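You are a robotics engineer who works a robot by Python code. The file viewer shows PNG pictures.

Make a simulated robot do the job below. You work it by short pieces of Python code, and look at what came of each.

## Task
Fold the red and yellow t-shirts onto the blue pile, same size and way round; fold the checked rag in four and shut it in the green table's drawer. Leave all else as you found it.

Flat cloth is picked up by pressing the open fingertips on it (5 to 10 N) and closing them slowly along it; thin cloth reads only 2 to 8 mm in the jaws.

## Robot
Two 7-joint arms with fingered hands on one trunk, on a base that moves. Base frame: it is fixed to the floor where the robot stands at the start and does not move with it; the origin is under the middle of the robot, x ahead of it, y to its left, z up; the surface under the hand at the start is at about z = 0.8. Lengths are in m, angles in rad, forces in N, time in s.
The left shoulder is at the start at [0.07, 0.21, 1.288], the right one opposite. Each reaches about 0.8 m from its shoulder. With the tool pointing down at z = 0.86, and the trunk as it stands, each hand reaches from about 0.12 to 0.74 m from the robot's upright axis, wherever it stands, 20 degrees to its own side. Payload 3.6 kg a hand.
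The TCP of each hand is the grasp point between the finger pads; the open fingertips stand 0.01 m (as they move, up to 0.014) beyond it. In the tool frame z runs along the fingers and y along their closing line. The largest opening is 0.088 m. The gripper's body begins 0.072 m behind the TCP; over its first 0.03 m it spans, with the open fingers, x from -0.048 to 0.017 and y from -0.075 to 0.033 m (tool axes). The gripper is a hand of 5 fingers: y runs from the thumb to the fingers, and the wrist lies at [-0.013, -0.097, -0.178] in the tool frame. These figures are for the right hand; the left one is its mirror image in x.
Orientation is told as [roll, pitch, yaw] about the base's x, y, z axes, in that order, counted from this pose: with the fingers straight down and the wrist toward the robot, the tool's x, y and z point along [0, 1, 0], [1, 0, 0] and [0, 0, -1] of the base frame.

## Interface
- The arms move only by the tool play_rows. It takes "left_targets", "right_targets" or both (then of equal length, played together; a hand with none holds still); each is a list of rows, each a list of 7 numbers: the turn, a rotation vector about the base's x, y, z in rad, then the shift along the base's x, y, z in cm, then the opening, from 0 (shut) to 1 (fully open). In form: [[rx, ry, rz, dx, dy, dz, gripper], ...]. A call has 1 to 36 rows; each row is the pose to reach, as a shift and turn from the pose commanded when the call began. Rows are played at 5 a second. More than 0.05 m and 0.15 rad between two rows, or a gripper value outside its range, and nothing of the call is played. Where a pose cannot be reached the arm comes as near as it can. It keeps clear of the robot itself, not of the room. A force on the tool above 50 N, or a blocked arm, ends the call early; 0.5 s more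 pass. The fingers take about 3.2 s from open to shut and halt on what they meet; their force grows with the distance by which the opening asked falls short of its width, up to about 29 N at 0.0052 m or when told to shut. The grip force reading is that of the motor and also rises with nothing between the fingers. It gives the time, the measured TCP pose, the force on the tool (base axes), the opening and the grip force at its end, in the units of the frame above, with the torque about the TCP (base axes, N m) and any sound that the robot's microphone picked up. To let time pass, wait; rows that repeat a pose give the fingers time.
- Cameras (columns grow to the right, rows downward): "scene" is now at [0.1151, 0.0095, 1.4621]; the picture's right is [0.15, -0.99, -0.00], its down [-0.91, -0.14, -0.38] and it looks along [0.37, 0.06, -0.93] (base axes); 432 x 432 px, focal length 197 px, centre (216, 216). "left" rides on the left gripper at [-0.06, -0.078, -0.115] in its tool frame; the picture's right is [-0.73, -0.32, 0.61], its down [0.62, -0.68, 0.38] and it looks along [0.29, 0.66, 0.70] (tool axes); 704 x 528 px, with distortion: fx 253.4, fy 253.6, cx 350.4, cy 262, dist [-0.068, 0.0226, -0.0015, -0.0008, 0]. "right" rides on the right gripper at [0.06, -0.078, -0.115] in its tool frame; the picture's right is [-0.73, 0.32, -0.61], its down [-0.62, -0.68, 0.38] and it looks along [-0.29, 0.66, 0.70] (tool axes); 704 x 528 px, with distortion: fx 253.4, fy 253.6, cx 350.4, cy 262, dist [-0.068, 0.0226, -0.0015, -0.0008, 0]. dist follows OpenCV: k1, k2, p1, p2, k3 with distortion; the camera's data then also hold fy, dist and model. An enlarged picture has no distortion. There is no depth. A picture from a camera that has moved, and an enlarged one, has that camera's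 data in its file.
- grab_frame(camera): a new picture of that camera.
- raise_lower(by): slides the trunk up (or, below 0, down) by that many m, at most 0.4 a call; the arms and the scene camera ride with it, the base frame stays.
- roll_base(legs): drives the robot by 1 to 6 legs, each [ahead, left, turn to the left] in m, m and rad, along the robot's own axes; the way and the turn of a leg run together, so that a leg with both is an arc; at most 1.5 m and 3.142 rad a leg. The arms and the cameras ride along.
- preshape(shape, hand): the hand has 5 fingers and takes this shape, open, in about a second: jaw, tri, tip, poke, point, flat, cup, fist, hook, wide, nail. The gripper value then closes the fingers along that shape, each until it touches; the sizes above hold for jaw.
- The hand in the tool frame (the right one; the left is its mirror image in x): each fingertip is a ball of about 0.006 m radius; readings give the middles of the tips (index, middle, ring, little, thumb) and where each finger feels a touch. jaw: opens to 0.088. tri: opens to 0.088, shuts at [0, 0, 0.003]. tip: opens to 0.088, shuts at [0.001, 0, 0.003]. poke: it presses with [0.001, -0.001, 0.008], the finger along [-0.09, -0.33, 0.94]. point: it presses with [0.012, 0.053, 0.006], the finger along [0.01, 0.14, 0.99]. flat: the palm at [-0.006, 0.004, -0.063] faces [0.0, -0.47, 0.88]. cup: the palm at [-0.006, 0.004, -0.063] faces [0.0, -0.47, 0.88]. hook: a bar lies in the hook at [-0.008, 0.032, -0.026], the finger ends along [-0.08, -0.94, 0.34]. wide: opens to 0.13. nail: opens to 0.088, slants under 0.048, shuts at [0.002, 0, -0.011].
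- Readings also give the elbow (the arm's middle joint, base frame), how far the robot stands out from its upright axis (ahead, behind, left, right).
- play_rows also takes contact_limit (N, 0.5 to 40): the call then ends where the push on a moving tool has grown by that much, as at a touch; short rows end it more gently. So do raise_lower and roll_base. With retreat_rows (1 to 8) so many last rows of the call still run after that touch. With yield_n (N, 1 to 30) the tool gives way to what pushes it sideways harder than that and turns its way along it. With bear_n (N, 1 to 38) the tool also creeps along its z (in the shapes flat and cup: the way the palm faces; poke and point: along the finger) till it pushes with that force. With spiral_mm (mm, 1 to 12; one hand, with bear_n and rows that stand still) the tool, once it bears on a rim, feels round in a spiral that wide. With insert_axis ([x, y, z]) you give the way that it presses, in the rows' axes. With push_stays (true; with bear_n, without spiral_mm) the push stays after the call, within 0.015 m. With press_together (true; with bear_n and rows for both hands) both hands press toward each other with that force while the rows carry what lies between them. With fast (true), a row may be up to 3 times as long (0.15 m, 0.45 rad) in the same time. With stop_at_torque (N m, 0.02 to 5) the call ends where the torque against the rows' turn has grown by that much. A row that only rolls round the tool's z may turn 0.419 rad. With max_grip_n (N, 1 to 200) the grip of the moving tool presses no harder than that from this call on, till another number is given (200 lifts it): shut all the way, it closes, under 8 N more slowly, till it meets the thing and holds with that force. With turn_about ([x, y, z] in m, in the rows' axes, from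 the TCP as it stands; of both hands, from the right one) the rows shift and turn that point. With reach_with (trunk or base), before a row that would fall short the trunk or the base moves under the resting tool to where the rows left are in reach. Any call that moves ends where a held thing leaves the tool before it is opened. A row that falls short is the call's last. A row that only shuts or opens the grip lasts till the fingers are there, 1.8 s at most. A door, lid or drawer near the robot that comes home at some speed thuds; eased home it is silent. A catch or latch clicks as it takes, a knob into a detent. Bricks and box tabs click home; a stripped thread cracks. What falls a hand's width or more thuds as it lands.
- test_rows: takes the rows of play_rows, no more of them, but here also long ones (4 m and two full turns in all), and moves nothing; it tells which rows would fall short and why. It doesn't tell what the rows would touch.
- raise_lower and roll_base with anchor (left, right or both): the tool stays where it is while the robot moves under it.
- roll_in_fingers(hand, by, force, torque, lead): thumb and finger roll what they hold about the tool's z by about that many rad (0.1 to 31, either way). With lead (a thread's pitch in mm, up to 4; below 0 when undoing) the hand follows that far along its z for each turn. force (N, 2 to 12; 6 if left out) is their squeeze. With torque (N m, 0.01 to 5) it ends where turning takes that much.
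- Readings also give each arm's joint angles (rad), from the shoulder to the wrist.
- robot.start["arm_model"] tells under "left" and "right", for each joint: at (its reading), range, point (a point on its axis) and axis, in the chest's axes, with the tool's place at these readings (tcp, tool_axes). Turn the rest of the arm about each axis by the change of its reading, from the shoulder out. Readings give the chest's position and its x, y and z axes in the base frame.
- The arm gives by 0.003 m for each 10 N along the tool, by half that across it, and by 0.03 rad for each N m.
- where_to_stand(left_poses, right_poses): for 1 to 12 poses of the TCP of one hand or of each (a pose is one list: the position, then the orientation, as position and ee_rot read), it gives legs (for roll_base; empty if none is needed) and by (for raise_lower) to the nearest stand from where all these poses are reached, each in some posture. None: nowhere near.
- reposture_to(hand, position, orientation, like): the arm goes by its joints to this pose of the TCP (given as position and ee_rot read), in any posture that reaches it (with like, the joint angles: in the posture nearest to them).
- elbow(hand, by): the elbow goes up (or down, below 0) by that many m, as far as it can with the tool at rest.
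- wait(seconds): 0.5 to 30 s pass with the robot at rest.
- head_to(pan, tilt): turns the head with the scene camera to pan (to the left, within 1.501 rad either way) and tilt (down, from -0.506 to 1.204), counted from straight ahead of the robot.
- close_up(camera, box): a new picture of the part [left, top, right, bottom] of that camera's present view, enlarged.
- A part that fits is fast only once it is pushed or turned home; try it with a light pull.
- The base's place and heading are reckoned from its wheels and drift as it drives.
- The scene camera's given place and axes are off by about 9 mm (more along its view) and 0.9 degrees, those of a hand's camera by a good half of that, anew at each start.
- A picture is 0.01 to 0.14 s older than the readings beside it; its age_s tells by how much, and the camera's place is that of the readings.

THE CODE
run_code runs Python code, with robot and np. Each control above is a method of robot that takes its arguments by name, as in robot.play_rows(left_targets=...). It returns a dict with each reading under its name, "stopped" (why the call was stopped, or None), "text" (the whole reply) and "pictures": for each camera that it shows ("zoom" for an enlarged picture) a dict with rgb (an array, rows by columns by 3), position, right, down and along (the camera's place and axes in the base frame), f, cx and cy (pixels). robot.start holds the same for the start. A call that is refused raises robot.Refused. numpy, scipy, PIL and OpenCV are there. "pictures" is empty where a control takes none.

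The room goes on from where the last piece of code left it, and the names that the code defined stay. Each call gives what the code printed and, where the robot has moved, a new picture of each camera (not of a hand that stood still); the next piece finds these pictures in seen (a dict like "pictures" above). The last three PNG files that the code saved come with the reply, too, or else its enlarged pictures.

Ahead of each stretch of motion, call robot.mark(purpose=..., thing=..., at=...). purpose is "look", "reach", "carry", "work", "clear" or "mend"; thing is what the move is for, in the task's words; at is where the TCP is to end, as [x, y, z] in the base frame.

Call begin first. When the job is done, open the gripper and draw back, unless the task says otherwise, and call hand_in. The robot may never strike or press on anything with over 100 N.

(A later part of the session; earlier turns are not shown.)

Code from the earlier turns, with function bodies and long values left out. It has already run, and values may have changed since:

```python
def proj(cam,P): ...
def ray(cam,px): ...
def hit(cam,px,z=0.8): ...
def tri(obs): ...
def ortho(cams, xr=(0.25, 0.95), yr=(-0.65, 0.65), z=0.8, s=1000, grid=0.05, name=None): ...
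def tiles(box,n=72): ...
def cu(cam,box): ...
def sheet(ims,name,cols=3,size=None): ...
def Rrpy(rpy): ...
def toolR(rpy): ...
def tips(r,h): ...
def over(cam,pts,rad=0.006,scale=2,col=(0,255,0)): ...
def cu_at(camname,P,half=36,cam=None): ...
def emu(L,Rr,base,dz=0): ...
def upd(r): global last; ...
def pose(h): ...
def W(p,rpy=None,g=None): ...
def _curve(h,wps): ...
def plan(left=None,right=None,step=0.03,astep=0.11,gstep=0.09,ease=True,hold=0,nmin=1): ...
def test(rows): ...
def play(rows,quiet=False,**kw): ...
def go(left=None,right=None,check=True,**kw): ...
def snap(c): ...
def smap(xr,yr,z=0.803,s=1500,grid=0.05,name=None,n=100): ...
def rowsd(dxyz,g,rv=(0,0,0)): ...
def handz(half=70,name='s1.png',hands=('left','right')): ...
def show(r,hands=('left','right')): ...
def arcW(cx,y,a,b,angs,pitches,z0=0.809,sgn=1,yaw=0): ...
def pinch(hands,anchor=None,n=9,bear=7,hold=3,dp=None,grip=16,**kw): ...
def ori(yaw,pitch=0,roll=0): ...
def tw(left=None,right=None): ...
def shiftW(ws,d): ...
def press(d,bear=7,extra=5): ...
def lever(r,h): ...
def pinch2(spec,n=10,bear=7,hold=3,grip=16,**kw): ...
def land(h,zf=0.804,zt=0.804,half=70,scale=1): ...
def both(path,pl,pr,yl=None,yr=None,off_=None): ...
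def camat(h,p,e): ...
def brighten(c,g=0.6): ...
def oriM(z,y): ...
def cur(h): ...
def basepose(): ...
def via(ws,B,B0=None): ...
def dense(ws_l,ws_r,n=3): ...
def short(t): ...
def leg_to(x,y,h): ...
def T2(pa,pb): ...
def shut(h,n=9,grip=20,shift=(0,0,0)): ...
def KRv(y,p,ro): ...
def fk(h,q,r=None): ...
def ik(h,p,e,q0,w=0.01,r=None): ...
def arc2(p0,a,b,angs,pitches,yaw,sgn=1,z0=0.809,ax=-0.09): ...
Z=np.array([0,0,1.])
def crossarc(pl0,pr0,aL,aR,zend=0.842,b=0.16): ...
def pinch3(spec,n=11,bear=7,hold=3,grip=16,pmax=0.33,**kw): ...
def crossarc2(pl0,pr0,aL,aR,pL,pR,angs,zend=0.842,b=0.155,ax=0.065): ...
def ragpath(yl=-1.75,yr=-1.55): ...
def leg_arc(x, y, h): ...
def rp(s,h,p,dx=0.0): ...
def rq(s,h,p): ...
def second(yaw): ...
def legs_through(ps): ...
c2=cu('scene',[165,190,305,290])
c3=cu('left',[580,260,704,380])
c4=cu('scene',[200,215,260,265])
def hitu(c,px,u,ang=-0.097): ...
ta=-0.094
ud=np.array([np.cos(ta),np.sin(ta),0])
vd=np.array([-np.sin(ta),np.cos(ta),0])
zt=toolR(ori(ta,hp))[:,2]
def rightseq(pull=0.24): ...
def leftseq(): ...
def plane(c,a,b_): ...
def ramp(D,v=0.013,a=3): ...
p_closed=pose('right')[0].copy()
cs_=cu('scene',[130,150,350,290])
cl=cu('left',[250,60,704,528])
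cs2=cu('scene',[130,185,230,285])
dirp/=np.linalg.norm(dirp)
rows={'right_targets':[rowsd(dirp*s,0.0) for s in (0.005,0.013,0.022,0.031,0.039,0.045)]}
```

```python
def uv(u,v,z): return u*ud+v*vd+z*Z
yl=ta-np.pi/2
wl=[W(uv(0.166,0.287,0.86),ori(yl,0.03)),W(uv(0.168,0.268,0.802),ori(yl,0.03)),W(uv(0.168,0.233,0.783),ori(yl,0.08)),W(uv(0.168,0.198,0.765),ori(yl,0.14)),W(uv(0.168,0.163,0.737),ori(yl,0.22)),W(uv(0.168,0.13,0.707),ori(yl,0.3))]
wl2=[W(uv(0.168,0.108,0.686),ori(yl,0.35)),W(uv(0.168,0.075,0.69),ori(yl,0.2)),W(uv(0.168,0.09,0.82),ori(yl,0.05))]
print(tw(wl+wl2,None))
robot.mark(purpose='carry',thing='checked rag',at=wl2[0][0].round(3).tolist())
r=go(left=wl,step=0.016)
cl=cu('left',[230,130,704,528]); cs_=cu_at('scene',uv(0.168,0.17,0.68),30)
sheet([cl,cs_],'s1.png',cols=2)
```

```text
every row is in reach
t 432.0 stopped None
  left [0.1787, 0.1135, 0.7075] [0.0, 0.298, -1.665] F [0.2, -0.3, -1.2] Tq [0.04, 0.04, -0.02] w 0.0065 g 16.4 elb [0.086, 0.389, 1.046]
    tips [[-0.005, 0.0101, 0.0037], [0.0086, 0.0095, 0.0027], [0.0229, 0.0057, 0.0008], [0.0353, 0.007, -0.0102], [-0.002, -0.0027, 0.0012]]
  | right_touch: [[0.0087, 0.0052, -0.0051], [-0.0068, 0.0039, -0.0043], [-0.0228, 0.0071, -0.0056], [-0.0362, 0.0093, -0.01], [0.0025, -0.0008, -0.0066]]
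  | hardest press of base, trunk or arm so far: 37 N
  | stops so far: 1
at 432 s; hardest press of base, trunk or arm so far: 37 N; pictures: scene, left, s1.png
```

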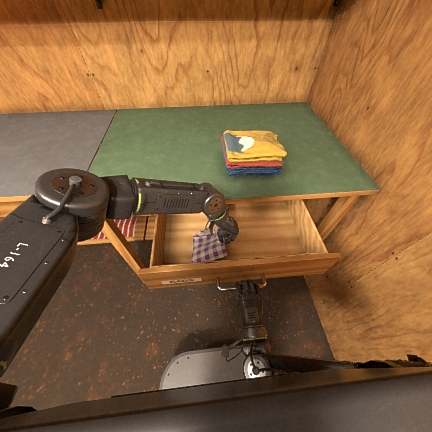

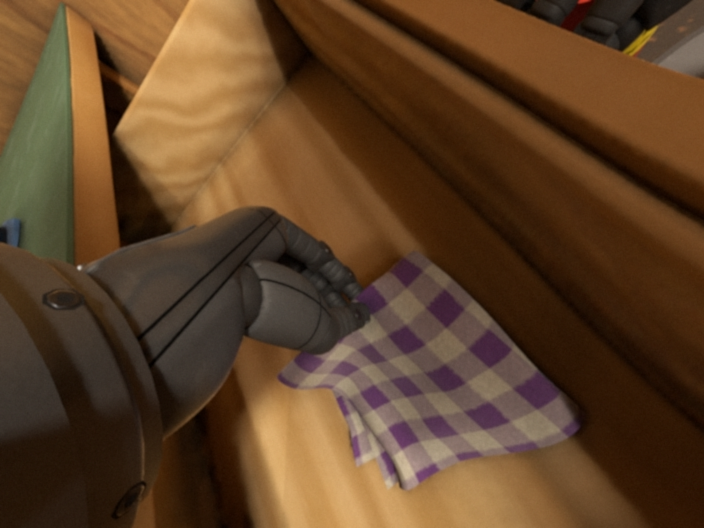

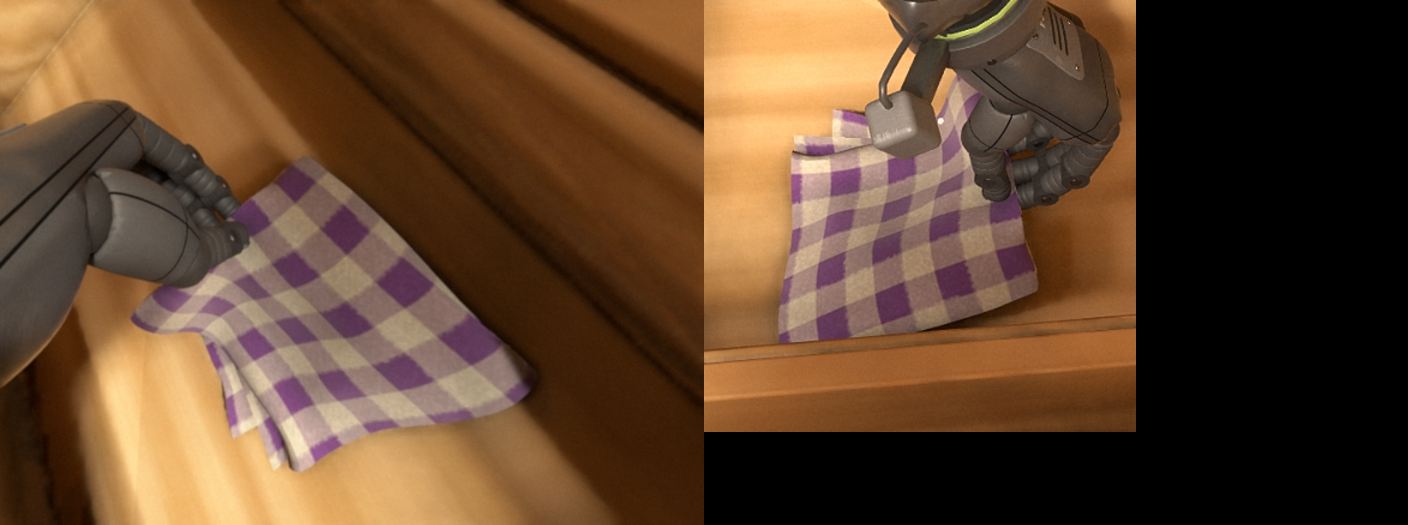

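```python
for nm,a,b_ in [('top corner',(302,471),(792-704,154)),('2nd',(274,471),(795-704,136)),('low',(233,437),(834-704,111)),('ridge near',(303,156),(1038-704,290))]:
    p,er=tri([(cl,a),(cs_,b_)]); print(nm,p.round(4),np.round(er,4),'uv',round(p@ud,3),round(p@vd,3))
for nm,px,z in [('near end corner',(530,392),0.668),('ridge far',(132,318),0.69)]:
    p=hit(cl,px,z); print(nm,round(p@ud,3),round(p@vd,3))
```

```text
top corner [0.2378 0.2128 0.6686] [0.0029 0.0029] uv 0.217 0.234
2nd [0.2601 0.2106 0.6543] [0.0013 0.0013] uv 0.239 0.234
low [0.2759 0.188  0.6502] [0.0008 0.0008] uv 0.257 0.213
ridge near [0.1298 0.1076 0.6944] [0. 0.] uv 0.119 0.119
near end corner 0.11 0.239
ridge far 0.256 0.13
at 432 s; hardest press of base, trunk or arm so far: 37 N; pictures: none, as the robot has not moved
```

```python
wl=[W(uv(0.167,0.117,0.686),ori(yl,0.35)),W(uv(0.166,0.11,0.672),ori(yl,0.35))]
r=go(left=wl,step=0.011)
wl=[W(uv(0.166,0.106,0.671),ori(yl,0.33),0.13),W(uv(0.166,0.096,0.672),ori(yl,0.27),0.28),W(uv(0.166,0.076,0.682),ori(yl,0.18),0.38),W(uv(0.166,0.08,0.73),ori(yl,0.08),0.40),W(uv(0.166,0.10,0.77),ori(yl,0.03),0.40)]
robot.mark(purpose='clear',thing='checked rag',at=wl[-1][0].round(3).tolist())
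if r['stopped'] is None:
    r=go(left=wl,step=0.016,gstep=0.05)
cl=cu('left',[300,200,620,480]); cs_=cu_at('scene',uv(0.175,0.17,0.66),28)
sheet([cl,cs_],'s1.png',cols=2)
ortho([seen['left'],cl],(0.08,0.32),(0.04,0.28),0.656,3500,0.02,'m.png')
```

```text
t 433.9 stopped None
  left [0.1758, 0.0942, 0.6719] [-0.003, 0.351, -1.667] F [0.8, -0.6, 0.0] Tq [0.1, 0.12, -0.03] w 0.0065 g 16.2 elb [0.07, 0.357, 1.005]
    tips [[-0.005, 0.0101, 0.0037], [0.0086, 0.0095, 0.0027], [0.0229, 0.0057, 0.0008], [0.0353, 0.007, -0.0102], [-0.002, -0.0027, 0.0012]]
  | right_touch: [[0.008, 0.0059, -0.0048], [-0.0078, 0.0046, -0.0037], [-0.0229, 0.0073, -0.0068], [-0.0361, 0.0086, -0.0104], [0.0017, -0.001, -0.0068]]
  | hardest press of base, trunk or arm so far: 37 N
  | stops so far: 1
t 437.6 stopped None
  left [0.1746, 0.0837, 0.7697] [0.002, 0.028, -1.667] F [0.6, -1.2, -0.4] Tq [0.12, 0.07, -0.07] w 0.0343 g 0.1 elb [0.081, 0.438, 1.015]
    tips [[-0.0043, 0.0228, 0.0033], [0.0105, 0.0226, 0.0026], [0.0229, 0.0238, -0.0001], [0.0364, 0.0249, -0.0093], [-0.0005, -0.0235, 0.0033]]
  | right_touch: [[0.008, 0.006, -0.0048], [-0.0066, 0.004, -0.0046], [-0.0227, 0.0078, -0.0061], [-0.0363, 0.0091, -0.0103], [0.0023, -0.0016, -0.0069]]
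  | hardest press of base, trunk or arm so far: 37 N
  | stops so far: 1
at 438 s; hardest press of base, trunk or arm so far: 37 N; pictures: scene, left, s1.png, m.png
```

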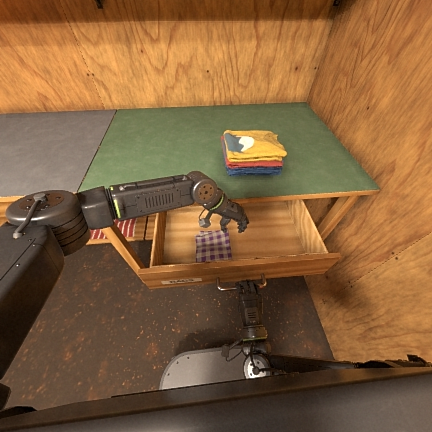

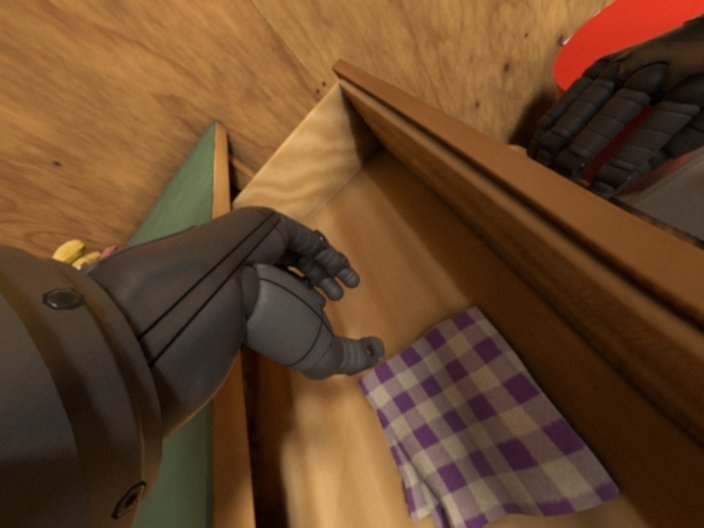

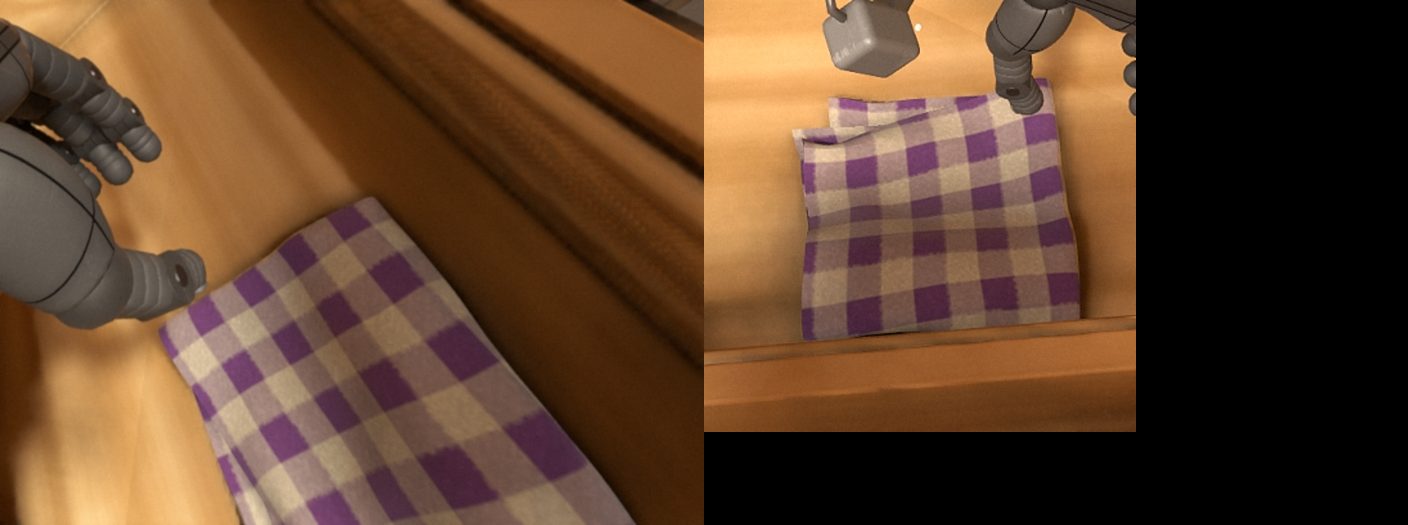

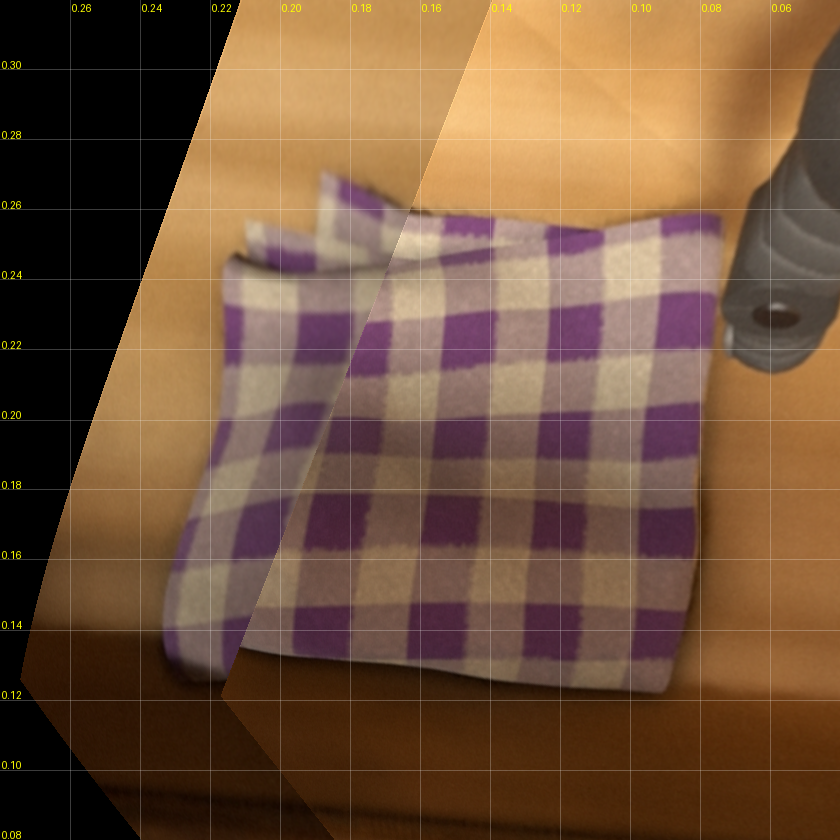

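```python
wl=[W(uv(0.15,0.17,0.86),ori(yl+0.15,0.0),0.45),W(uv(0.10,0.30,0.92),ori(-1.0,0.0),0.55)]
robot.mark(purpose='clear',thing='checked rag',at=wl[-1][0].round(3).tolist())
r=go(left=wl,step=0.03)
cs_=cu_at('scene',uv(0.175,0.17,0.66),26); cl=cu_at('left',uv(0.175,0.17,0.66),70)
sheet([cl,cs_],'s1.png',cols=2)
```

```text
t 440.7 stopped None
  left [0.1276, 0.2898, 0.9206] [-0.002, 0.002, -0.998] F [0.7, -0.2, -0.8] Tq [-0.02, 0.05, -0.04] w 0.0476 g 0.1 elb [-0.011, 0.655, 1.105]
    tips [[-0.0052, 0.0301, 0.0026], [0.0091, 0.0304, 0.0029], [0.0231, 0.0302, -0.0001], [0.0363, 0.0321, -0.0102], [0.0003, -0.0305, 0.0024]]
  | right_touch: [[0.0079, 0.0065, -0.0038], [-0.0071, 0.0041, -0.0042], [-0.0226, 0.0069, -0.0057], [-0.036, 0.0087, -0.0094], [0.0015, -0.0011, -0.0071]]
  | hardest press of base, trunk or arm so far: 37 N
  | stops so far: 1
at 441 s; hardest press of base, trunk or arm so far: 37 N; pictures: scene, left, s1.png
```

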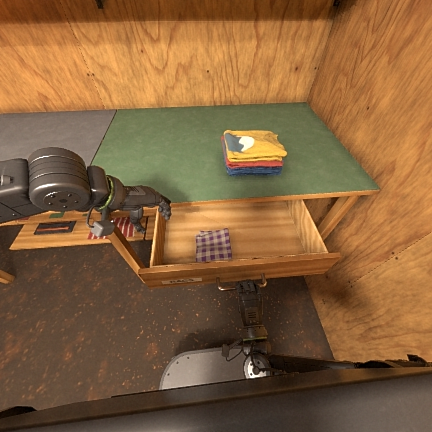

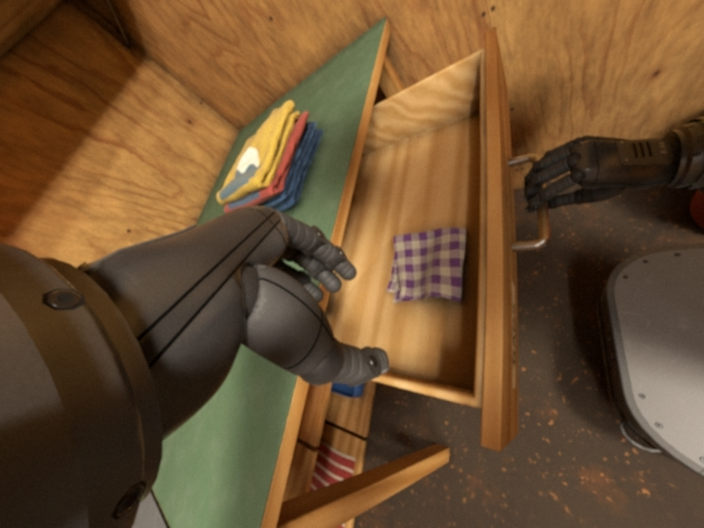

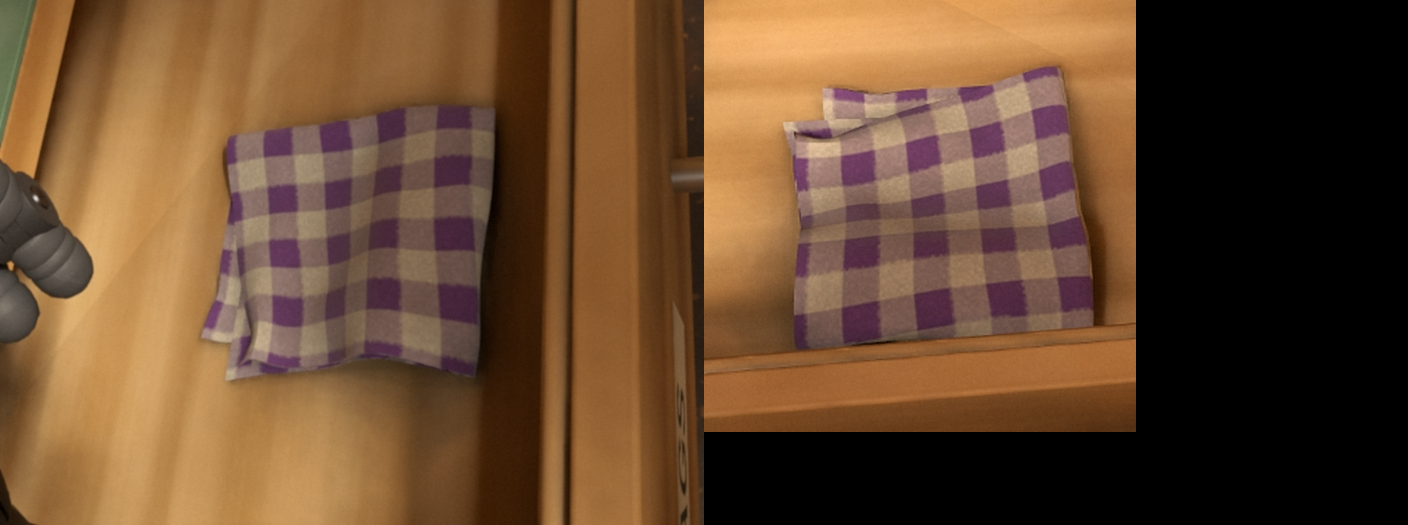

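```python
P={}
for nm,a,b_ in [('ridge far',(230,137),(1058-704,68)),('top end near',(475,376),(796-704,347)),('3rd corner',(227,380),(784-704,123)),('low corner',(202,338),(823-704,88)),('wave',(358,357),(799-704,230))]:
    p,er=tri([(cl,a),(cs_,b_)]); P[nm]=p; print(nm,'u,v,z',round(p@ud,3),round(p@vd,3),round(p[2],3),np.round(er,4))
p=hit(cl,(496,107),0.659); print('ridge near',round(p@ud,3),round(p@vd,3))
```

```text
ridge far u,v,z 0.239 0.104 0.675 [0.0018 0.0018]
top end near u,v,z 0.112 0.227 0.677 [0.0007 0.0007]
3rd corner u,v,z 0.224 0.23 0.669 [0.0016 0.0016]
low corner u,v,z 0.238 0.211 0.674 [0.0017 0.0017]
wave u,v,z 0.154 0.224 0.693 [0.003 0.003]
ridge near 0.113 0.1
at 441 s; hardest press of base, trunk or arm so far: 37 N; pictures: none, as the robot has not moved
```

```python
robot.mark(purpose='work',thing="green table's drawer",at=p_closed.round(3).tolist())
D=float((pose('right')[0]-p_closed)@dirp); print(D)
rows={'right_targets':[rowsd(-dirp*s,0.0) for s in ramp(D-0.008)]}
print(short(test(rows)))
r=play(rows,yield_n=6)
print(np.round(pose('right')[0]-p_closed,4))
if r['stopped'] is None:
    r=play({'right_targets':[rowsd(-dirp*s,0.0) for s in (0.003,0.006,0.009,0.012,0.015,0.018,0.021)]},contact_limit=8)
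    print(np.round(pose('right')[0]-p_closed,4)); print([l for l in r['text'].split('\n') if 'sound' in l or 'hear' in l or 'click' in l or 'thud' in l])
```

```text
0.26443722896715466
every row is in reach
t 445.9 stopped None
  right [0.2785, 0.0678, 0.6784] [-0.014, -0.988, -0.08] F [-4.3, 0.8, -1.4] Tq [0.03, -0.15, -0.16] w 0.0007 g 25.2 elb [-0.122, -0.092, 0.836]
    tips [[0.0059, 0.0033, 0.0018], [-0.0094, 0.0007, 0.0008], [-0.0218, -0.0028, -0.0016], [-0.0353, 0.0074, -0.0104], [-0.0006, 0.0006, 0.0003]]
  | right_touch: [-, [-0.0096, 0.0179, -0.0002], -, -, [0.0003, -0.0076, -0.0252]]
  | hardest press of base, trunk or arm so far: 37 N
  | stops so far: 1
[-0.0114  0.0028 -0.0049]
t 448.0 stopped None
  right [0.2994, 0.0659, 0.6785] [-0.012, -0.988, -0.082] F [-4.5, 0.1, -1.6] Tq [0.01, -0.11, -0.13] w 0.0007 g 25.1 elb [-0.108, -0.082, 0.84]
    tips [[0.0059, 0.0033, 0.0018], [-0.0094, 0.0007, 0.0008], [-0.0218, -0.0028, -0.0016], [-0.0353, 0.0074, -0.0104], [-0.0006, 0.0006, 0.0003]]
  | right_touch: [-, [-0.0087, 0.0181, -0.0005], -, -, [0.0001, -0.0078, -0.0261]]
  | hardest press of base, trunk or arm so far: 37 N
  | stops so far: 1
[ 0.0095  0.0009 -0.0048]
[]
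at 448 s; hardest press of base, trunk or arm so far: 37 N; pictures: scene, right
```

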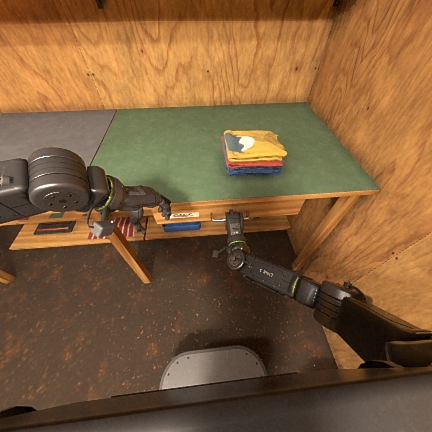

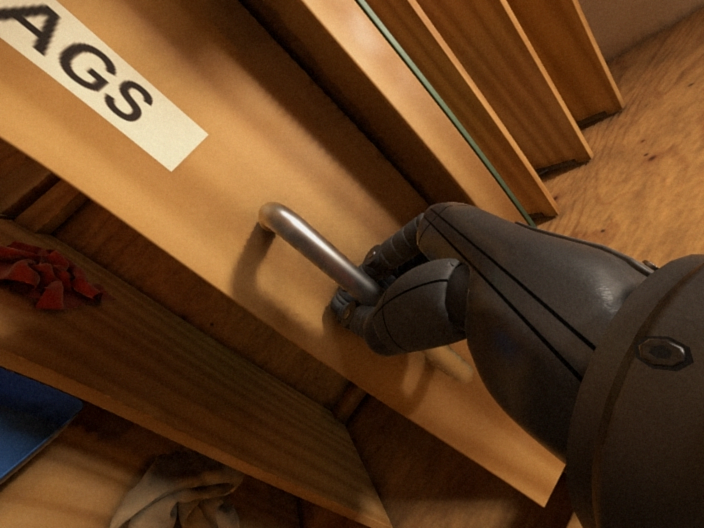

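```python
r=play({'right_targets':[rowsd(-dirp*s,0.0) for s in (0.003,0.006,0.009,0.012,0.015,0.018,0.021,0.024)]},contact_limit=8)
print(np.round(pose('right')[0]-p_closed,4)); print(r['text'][:200])
c1=cu('right',[100,80,400,305]); sheet([c1],'s1.png',cols=1)
```

```text
t 450.1 stopped stopped in row 8 (right hand): the force on the tool changed by as much as was asked; the commanded pose now lies on the row's line, as far along as the tool got
  right [0.3142, 0.0648, 0.6782] [-0.014, -0.997, -0.08] F [-3.2, -1.2, -1.0] Tq [0.04, -0.13, -0.11] w 0.0003 g 24.8 elb [-0.097, -0.073, 0.843]
    tips [[0.0059, 0.0033, 0.0018], [-0.0094, 0.0007, 0.0008], [-0.023, -0.002, -0.001], [-0.0353, 0.0074, -0.0104], [-0.0006, 0.0006, 0.0003]]
  | right_touch: [-, [-0.0092, 0.0178, 0.0], -, -, [-0.0003, -0.0067, -0.0256]]
  | heard: thud
  | hardest press of base, trunk or arm so far: 37 N
  | stops so far: 1
  | stopped in row 8 (right hand): the force on the tool changed by as much as was asked; the commanded pose now lies on the row's line, as far along as the tool got
[ 0.0243 -0.0002 -0.0051]
t: 450.1
left_position: [0.1277, 0.2898, 0.9204]
left_ee_rot: [-0.004, 0.002, -0.998]
left_wrist_force: [1.1, -0.8, -0.5]
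left_ft_torque: [0.07, 0.11, -0.04]
left_grip_width: 0.0476
left_grasp_force:
at 450 s; hardest press of base, trunk or arm so far: 37 N; pictures: scene, right, s1.png
```

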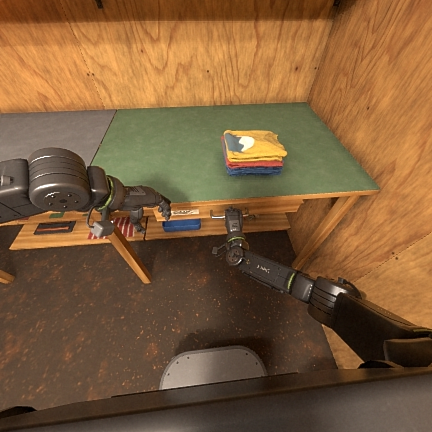

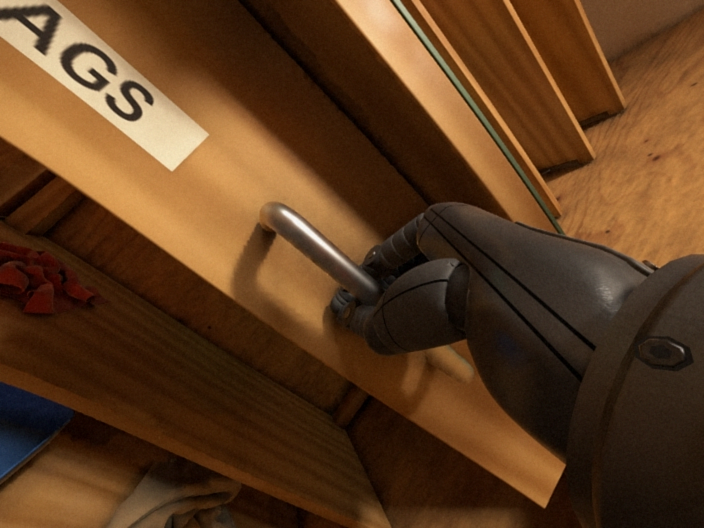

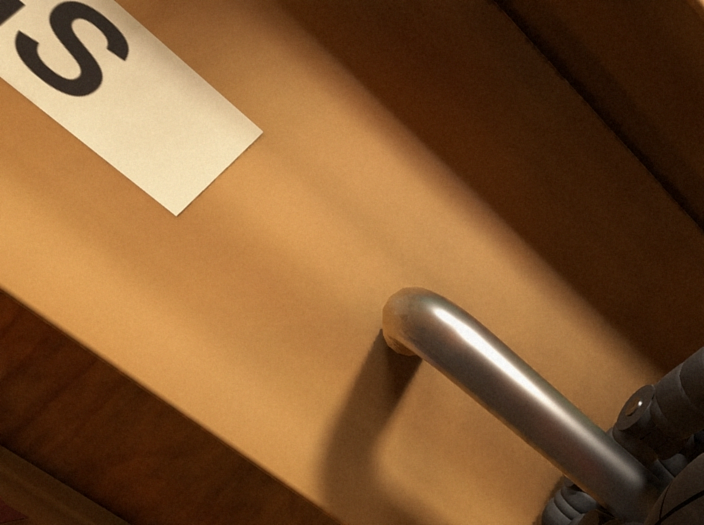

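```python
cn=snap('right'); pn,en=pose('right')
def camat(p,e):
    Rn=toolR(en); Ro=toolR(np.array(e)); M=Ro@Rn.T; c=dict(cn)
    c['position']=np.array(p)+M@(np.array(cn['position'])-pn)
    for k in ('right','down','along'): c[k]=M@np.array(cn[k])
    return c
cg=camat([0.2899,0.065,0.6833],[-0.024,-0.997,-0.073]); cp=camat([0.1645,0.0781,0.7535],[0.005,-1.0,-0.098])
L0,er=tri([(cg,(206,151)),(cp,(185,250))]); print('label corner at first',L0.round(4),er,'u',round(L0@ud,4))
L0b,er=tri([(cg,(175,183)),(cp,(168,269))]); print(L0b.round(4),er,'u',round(L0b@ud,4))
for L,px in ((L0,(263,132)),(L0b,(177,215))):
    o=np.array(c1['position']); d_=ray(c1,px); d_=d_[1] if isinstance(d_,tuple) else d_
    A=np.c_[d_,-ud]; t=np.linalg.lstsq(A,L-o,rcond=None)[0]; print('shift along the runner',round(t[1],4),'resid',np.round(A@t-(L-o),4))
```

```text
label corner at first [0.3252 0.1798 0.7036] [0.0009081670880918677, 0.0009081670880917995] u 0.3069
[0.3273 0.18   0.6786] [0.0008389291773782043, 0.0008389291773782461] u 0.309
shift along the runner 0.005 resid [ 0.      0.0001 -0.0003]
shift along the runner 0.0037 resid [ 0.      0.0001 -0.0011]
at 450 s; hardest press of base, trunk or arm so far: 37 N; pictures: none, as the robot has not moved
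```

```python
p0=pose('right')[0].copy(); o_=ori(-0.085,-1.0)
p1=p0-0.02*ud+0.006*Z
wr=[W(p0-0.009*ud+0.002*Z,o_,0.14),W(p1,o_,0.37)]
robot.mark(purpose='clear',thing="green table's drawer",at=[0.10,0.0,0.80])
r=go(right=wr,step=0.006,gstep=0.05,hold=1,max_grip_n=200)
if r['stopped'] is None and r['right_grip_width']>0.027:
    r=go(right=[W(p1-0.045*zt,o_,0.42),W(p1-0.08*zt-0.05*ud,ori(-0.06,-0.9),0.55),W([0.09,0.03,0.80],ori(0.0,-0.6),0.75)],left=[W([0.125,0.295,0.92],ori(-0.95,0),0.58),W([0.11,0.32,0.92],ori(-0.75,-0.05),0.66),W([0.08,0.37,0.91],ori(-0.4,-0.15),0.8)],step=0.025)
c1=cu('scene',[165,180,315,250]); c2=cu_at('scene',[0.455,-0.06,0.86],36); c3=cu_at('right',[0.455,-0.06,0.85],70); c4=cu_at('left',[0.455,-0.06,0.85],60)
sheet([c1,c2,c3,c4],'s1.png',cols=2)
```

```text
t 453.2 stopped None
  right [0.295, 0.0667, 0.687] [0.002, -0.986, -0.093] F [1.2, 0.5, 1.0] Tq [0.09, 0.15, -0.18] w 0.0303 g 0.1 elb [-0.114, -0.088, 0.839]
    tips [[0.0053, 0.0221, 0.003], [-0.0087, 0.0218, 0.0039], [-0.0234, 0.023, -0.0003], [-0.0358, 0.0241, -0.0105], [0.0004, -0.0225, 0.0031]]
  | hardest press of base, trunk or arm so far: 37 N
  | stops so far: 1
Traceback (most recent call last):
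  File "code188", line 7, in <module>
    r=go(right=[W(p1-0.045*zt,o_,0.42),W(p1-0.08*zt-0.05*ud,ori(-0.06,-0.9),0.55),W([0.09,0.03,0.80],ori(0.0,-0.6),0.75)],left=[W([0.125,0.295,0.92],ori(-0.95,0),0.58),W([0.11,0.32,0.92],ori(-0.75,-0.05),0.66),W([0.08,0.37,0.91],ori(-0.4,-0.15),0.8)],step=0.025)
  File "code7", line 69, in go
    if not t.startswith('every row is in reach'): raise RuntimeError(t)
                                                  ^^^^^^^^^^^^^^^^^^^^^
RuntimeError: left hand would fall short: row 8, 9, 10, 11, 12 (row 8: joint 4 at its end (1 is at the shoulder); short by 0.011 m and 0.07 rad; the last pose is in reach with the trunk moved by 0.15 m; with reach_with the robot looks for a place from which the rows are in reach)
at 453 s; hardest press of base, trunk or arm so far: 37 N; pictures: scene, right
```

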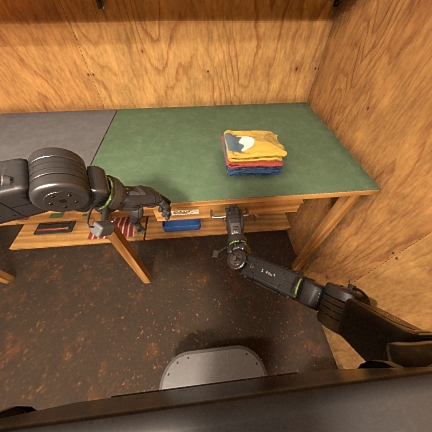

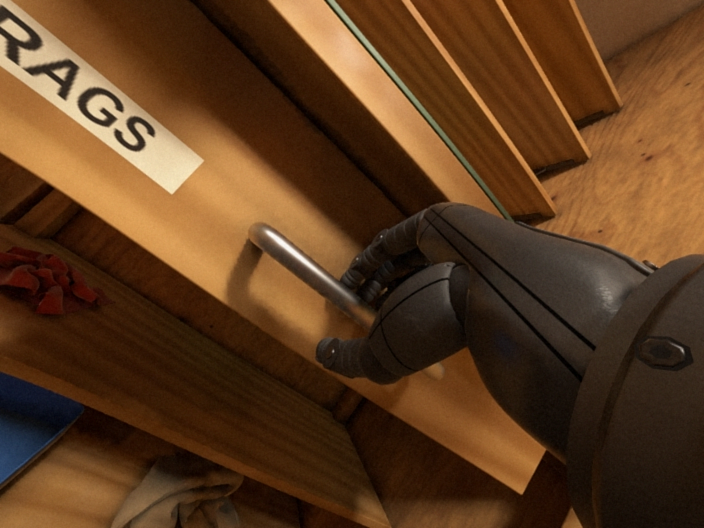

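```python
p1=pose('right')[0].copy()
r=go(right=[W(p1-0.045*zt,o_,0.42),W(p1-0.08*zt-0.05*ud,ori(-0.06,-0.92),0.55),W([0.11,0.05,0.78],ori(-0.03,-0.75),0.75)],step=0.025)
sr=snap('right'); uvp,_=proj(sr,np.array([L0+0.004*ud,L0b+0.004*ud]))
cz_=cu_at('right',(L0+L0b)/2,40)
c1=cu('scene',[165,180,315,250]); c2=cu_at('scene',[0.455,-0.06,0.86],40); c4=cu_at('left',[0.455,-0.06,0.85],70)
sheet([over(cz_,np.array([L0+0.004*ud,L0b+0.004*ud]),rad=0.002,scale=1),c4,c1,c2],'s1.png',cols=2)
```

```text
t 456.0 stopped None
  right [0.1098, 0.0489, 0.7808] [0.0, -0.754, -0.026] F [1.1, 0.4, 0.5] Tq [0.06, 0.11, -0.1] w 0.0677 g 0.0 elb [-0.225, -0.212, 0.883]
    tips [[0.0051, 0.0373, 0.004], [-0.0087, 0.0393, 0.003], [-0.0227, 0.0395, -0.0001], [-0.0356, 0.0401, -0.0115], [0.0004, -0.0405, 0.0022]]
  | hardest press of base, trunk or arm so far: 37 N
  | stops so far: 1
at 456 s; hardest press of base, trunk or arm so far: 37 N; pictures: scene, right, s1.png
```

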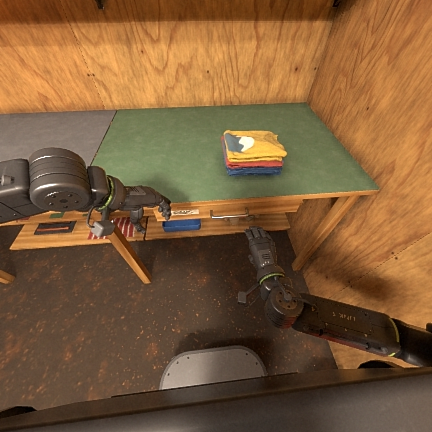

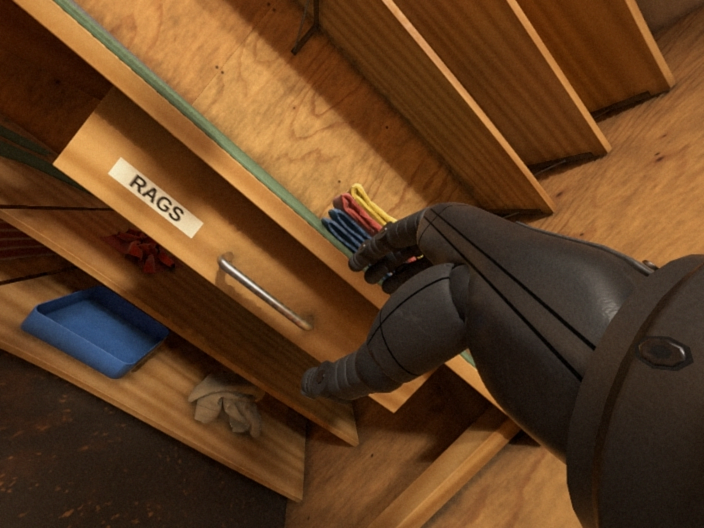

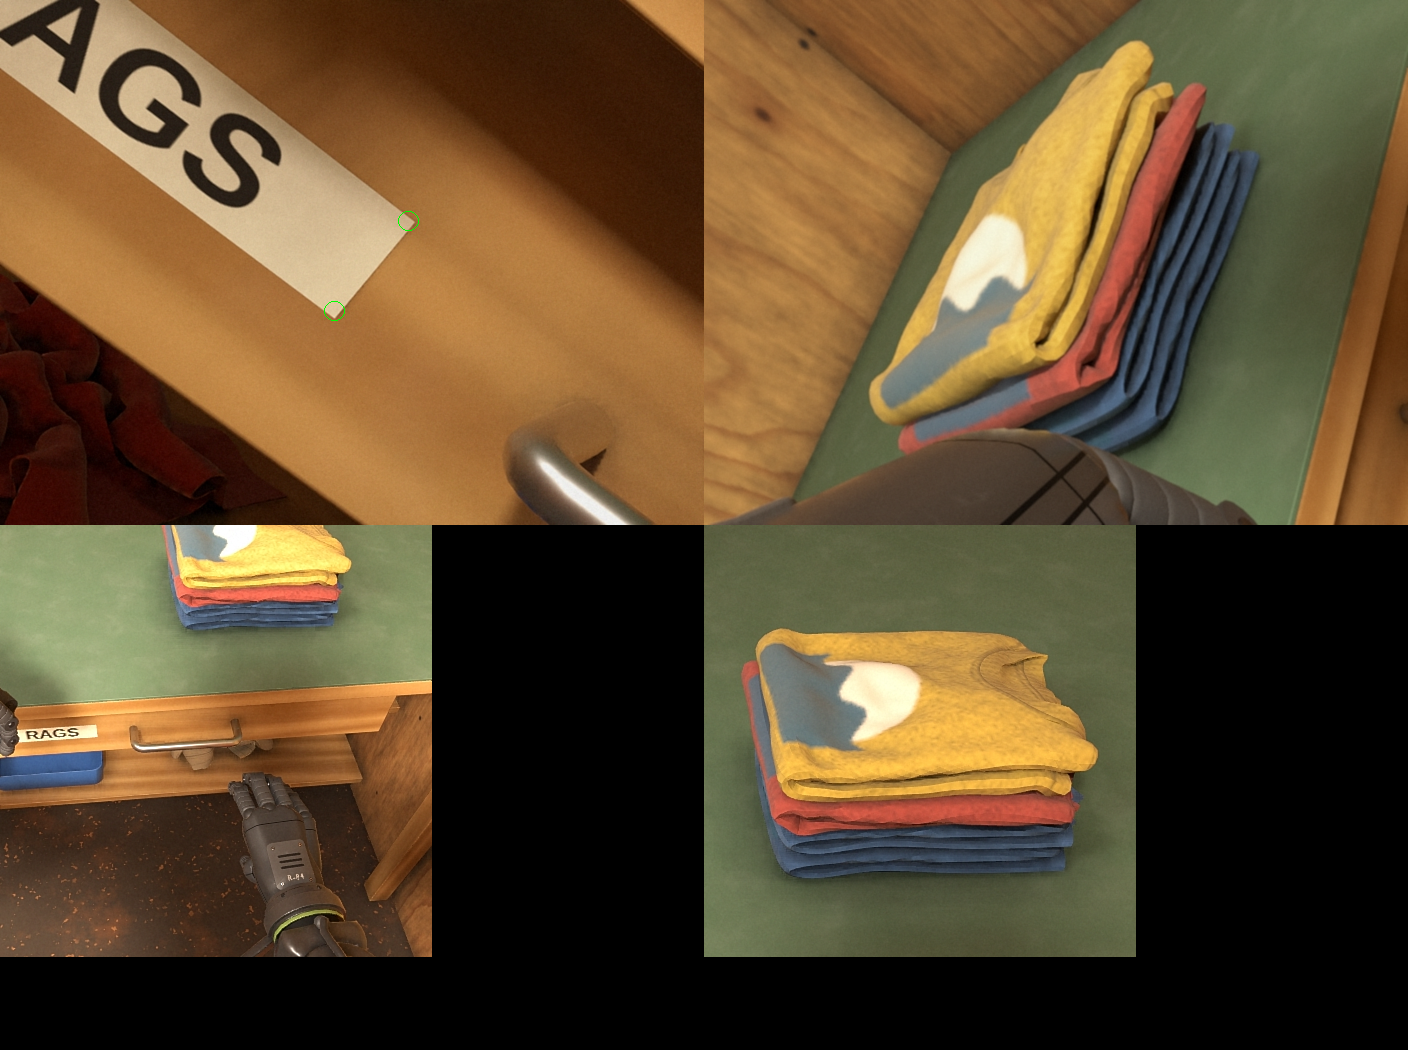

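Request:
hand_in()

```text
Handed in.
```

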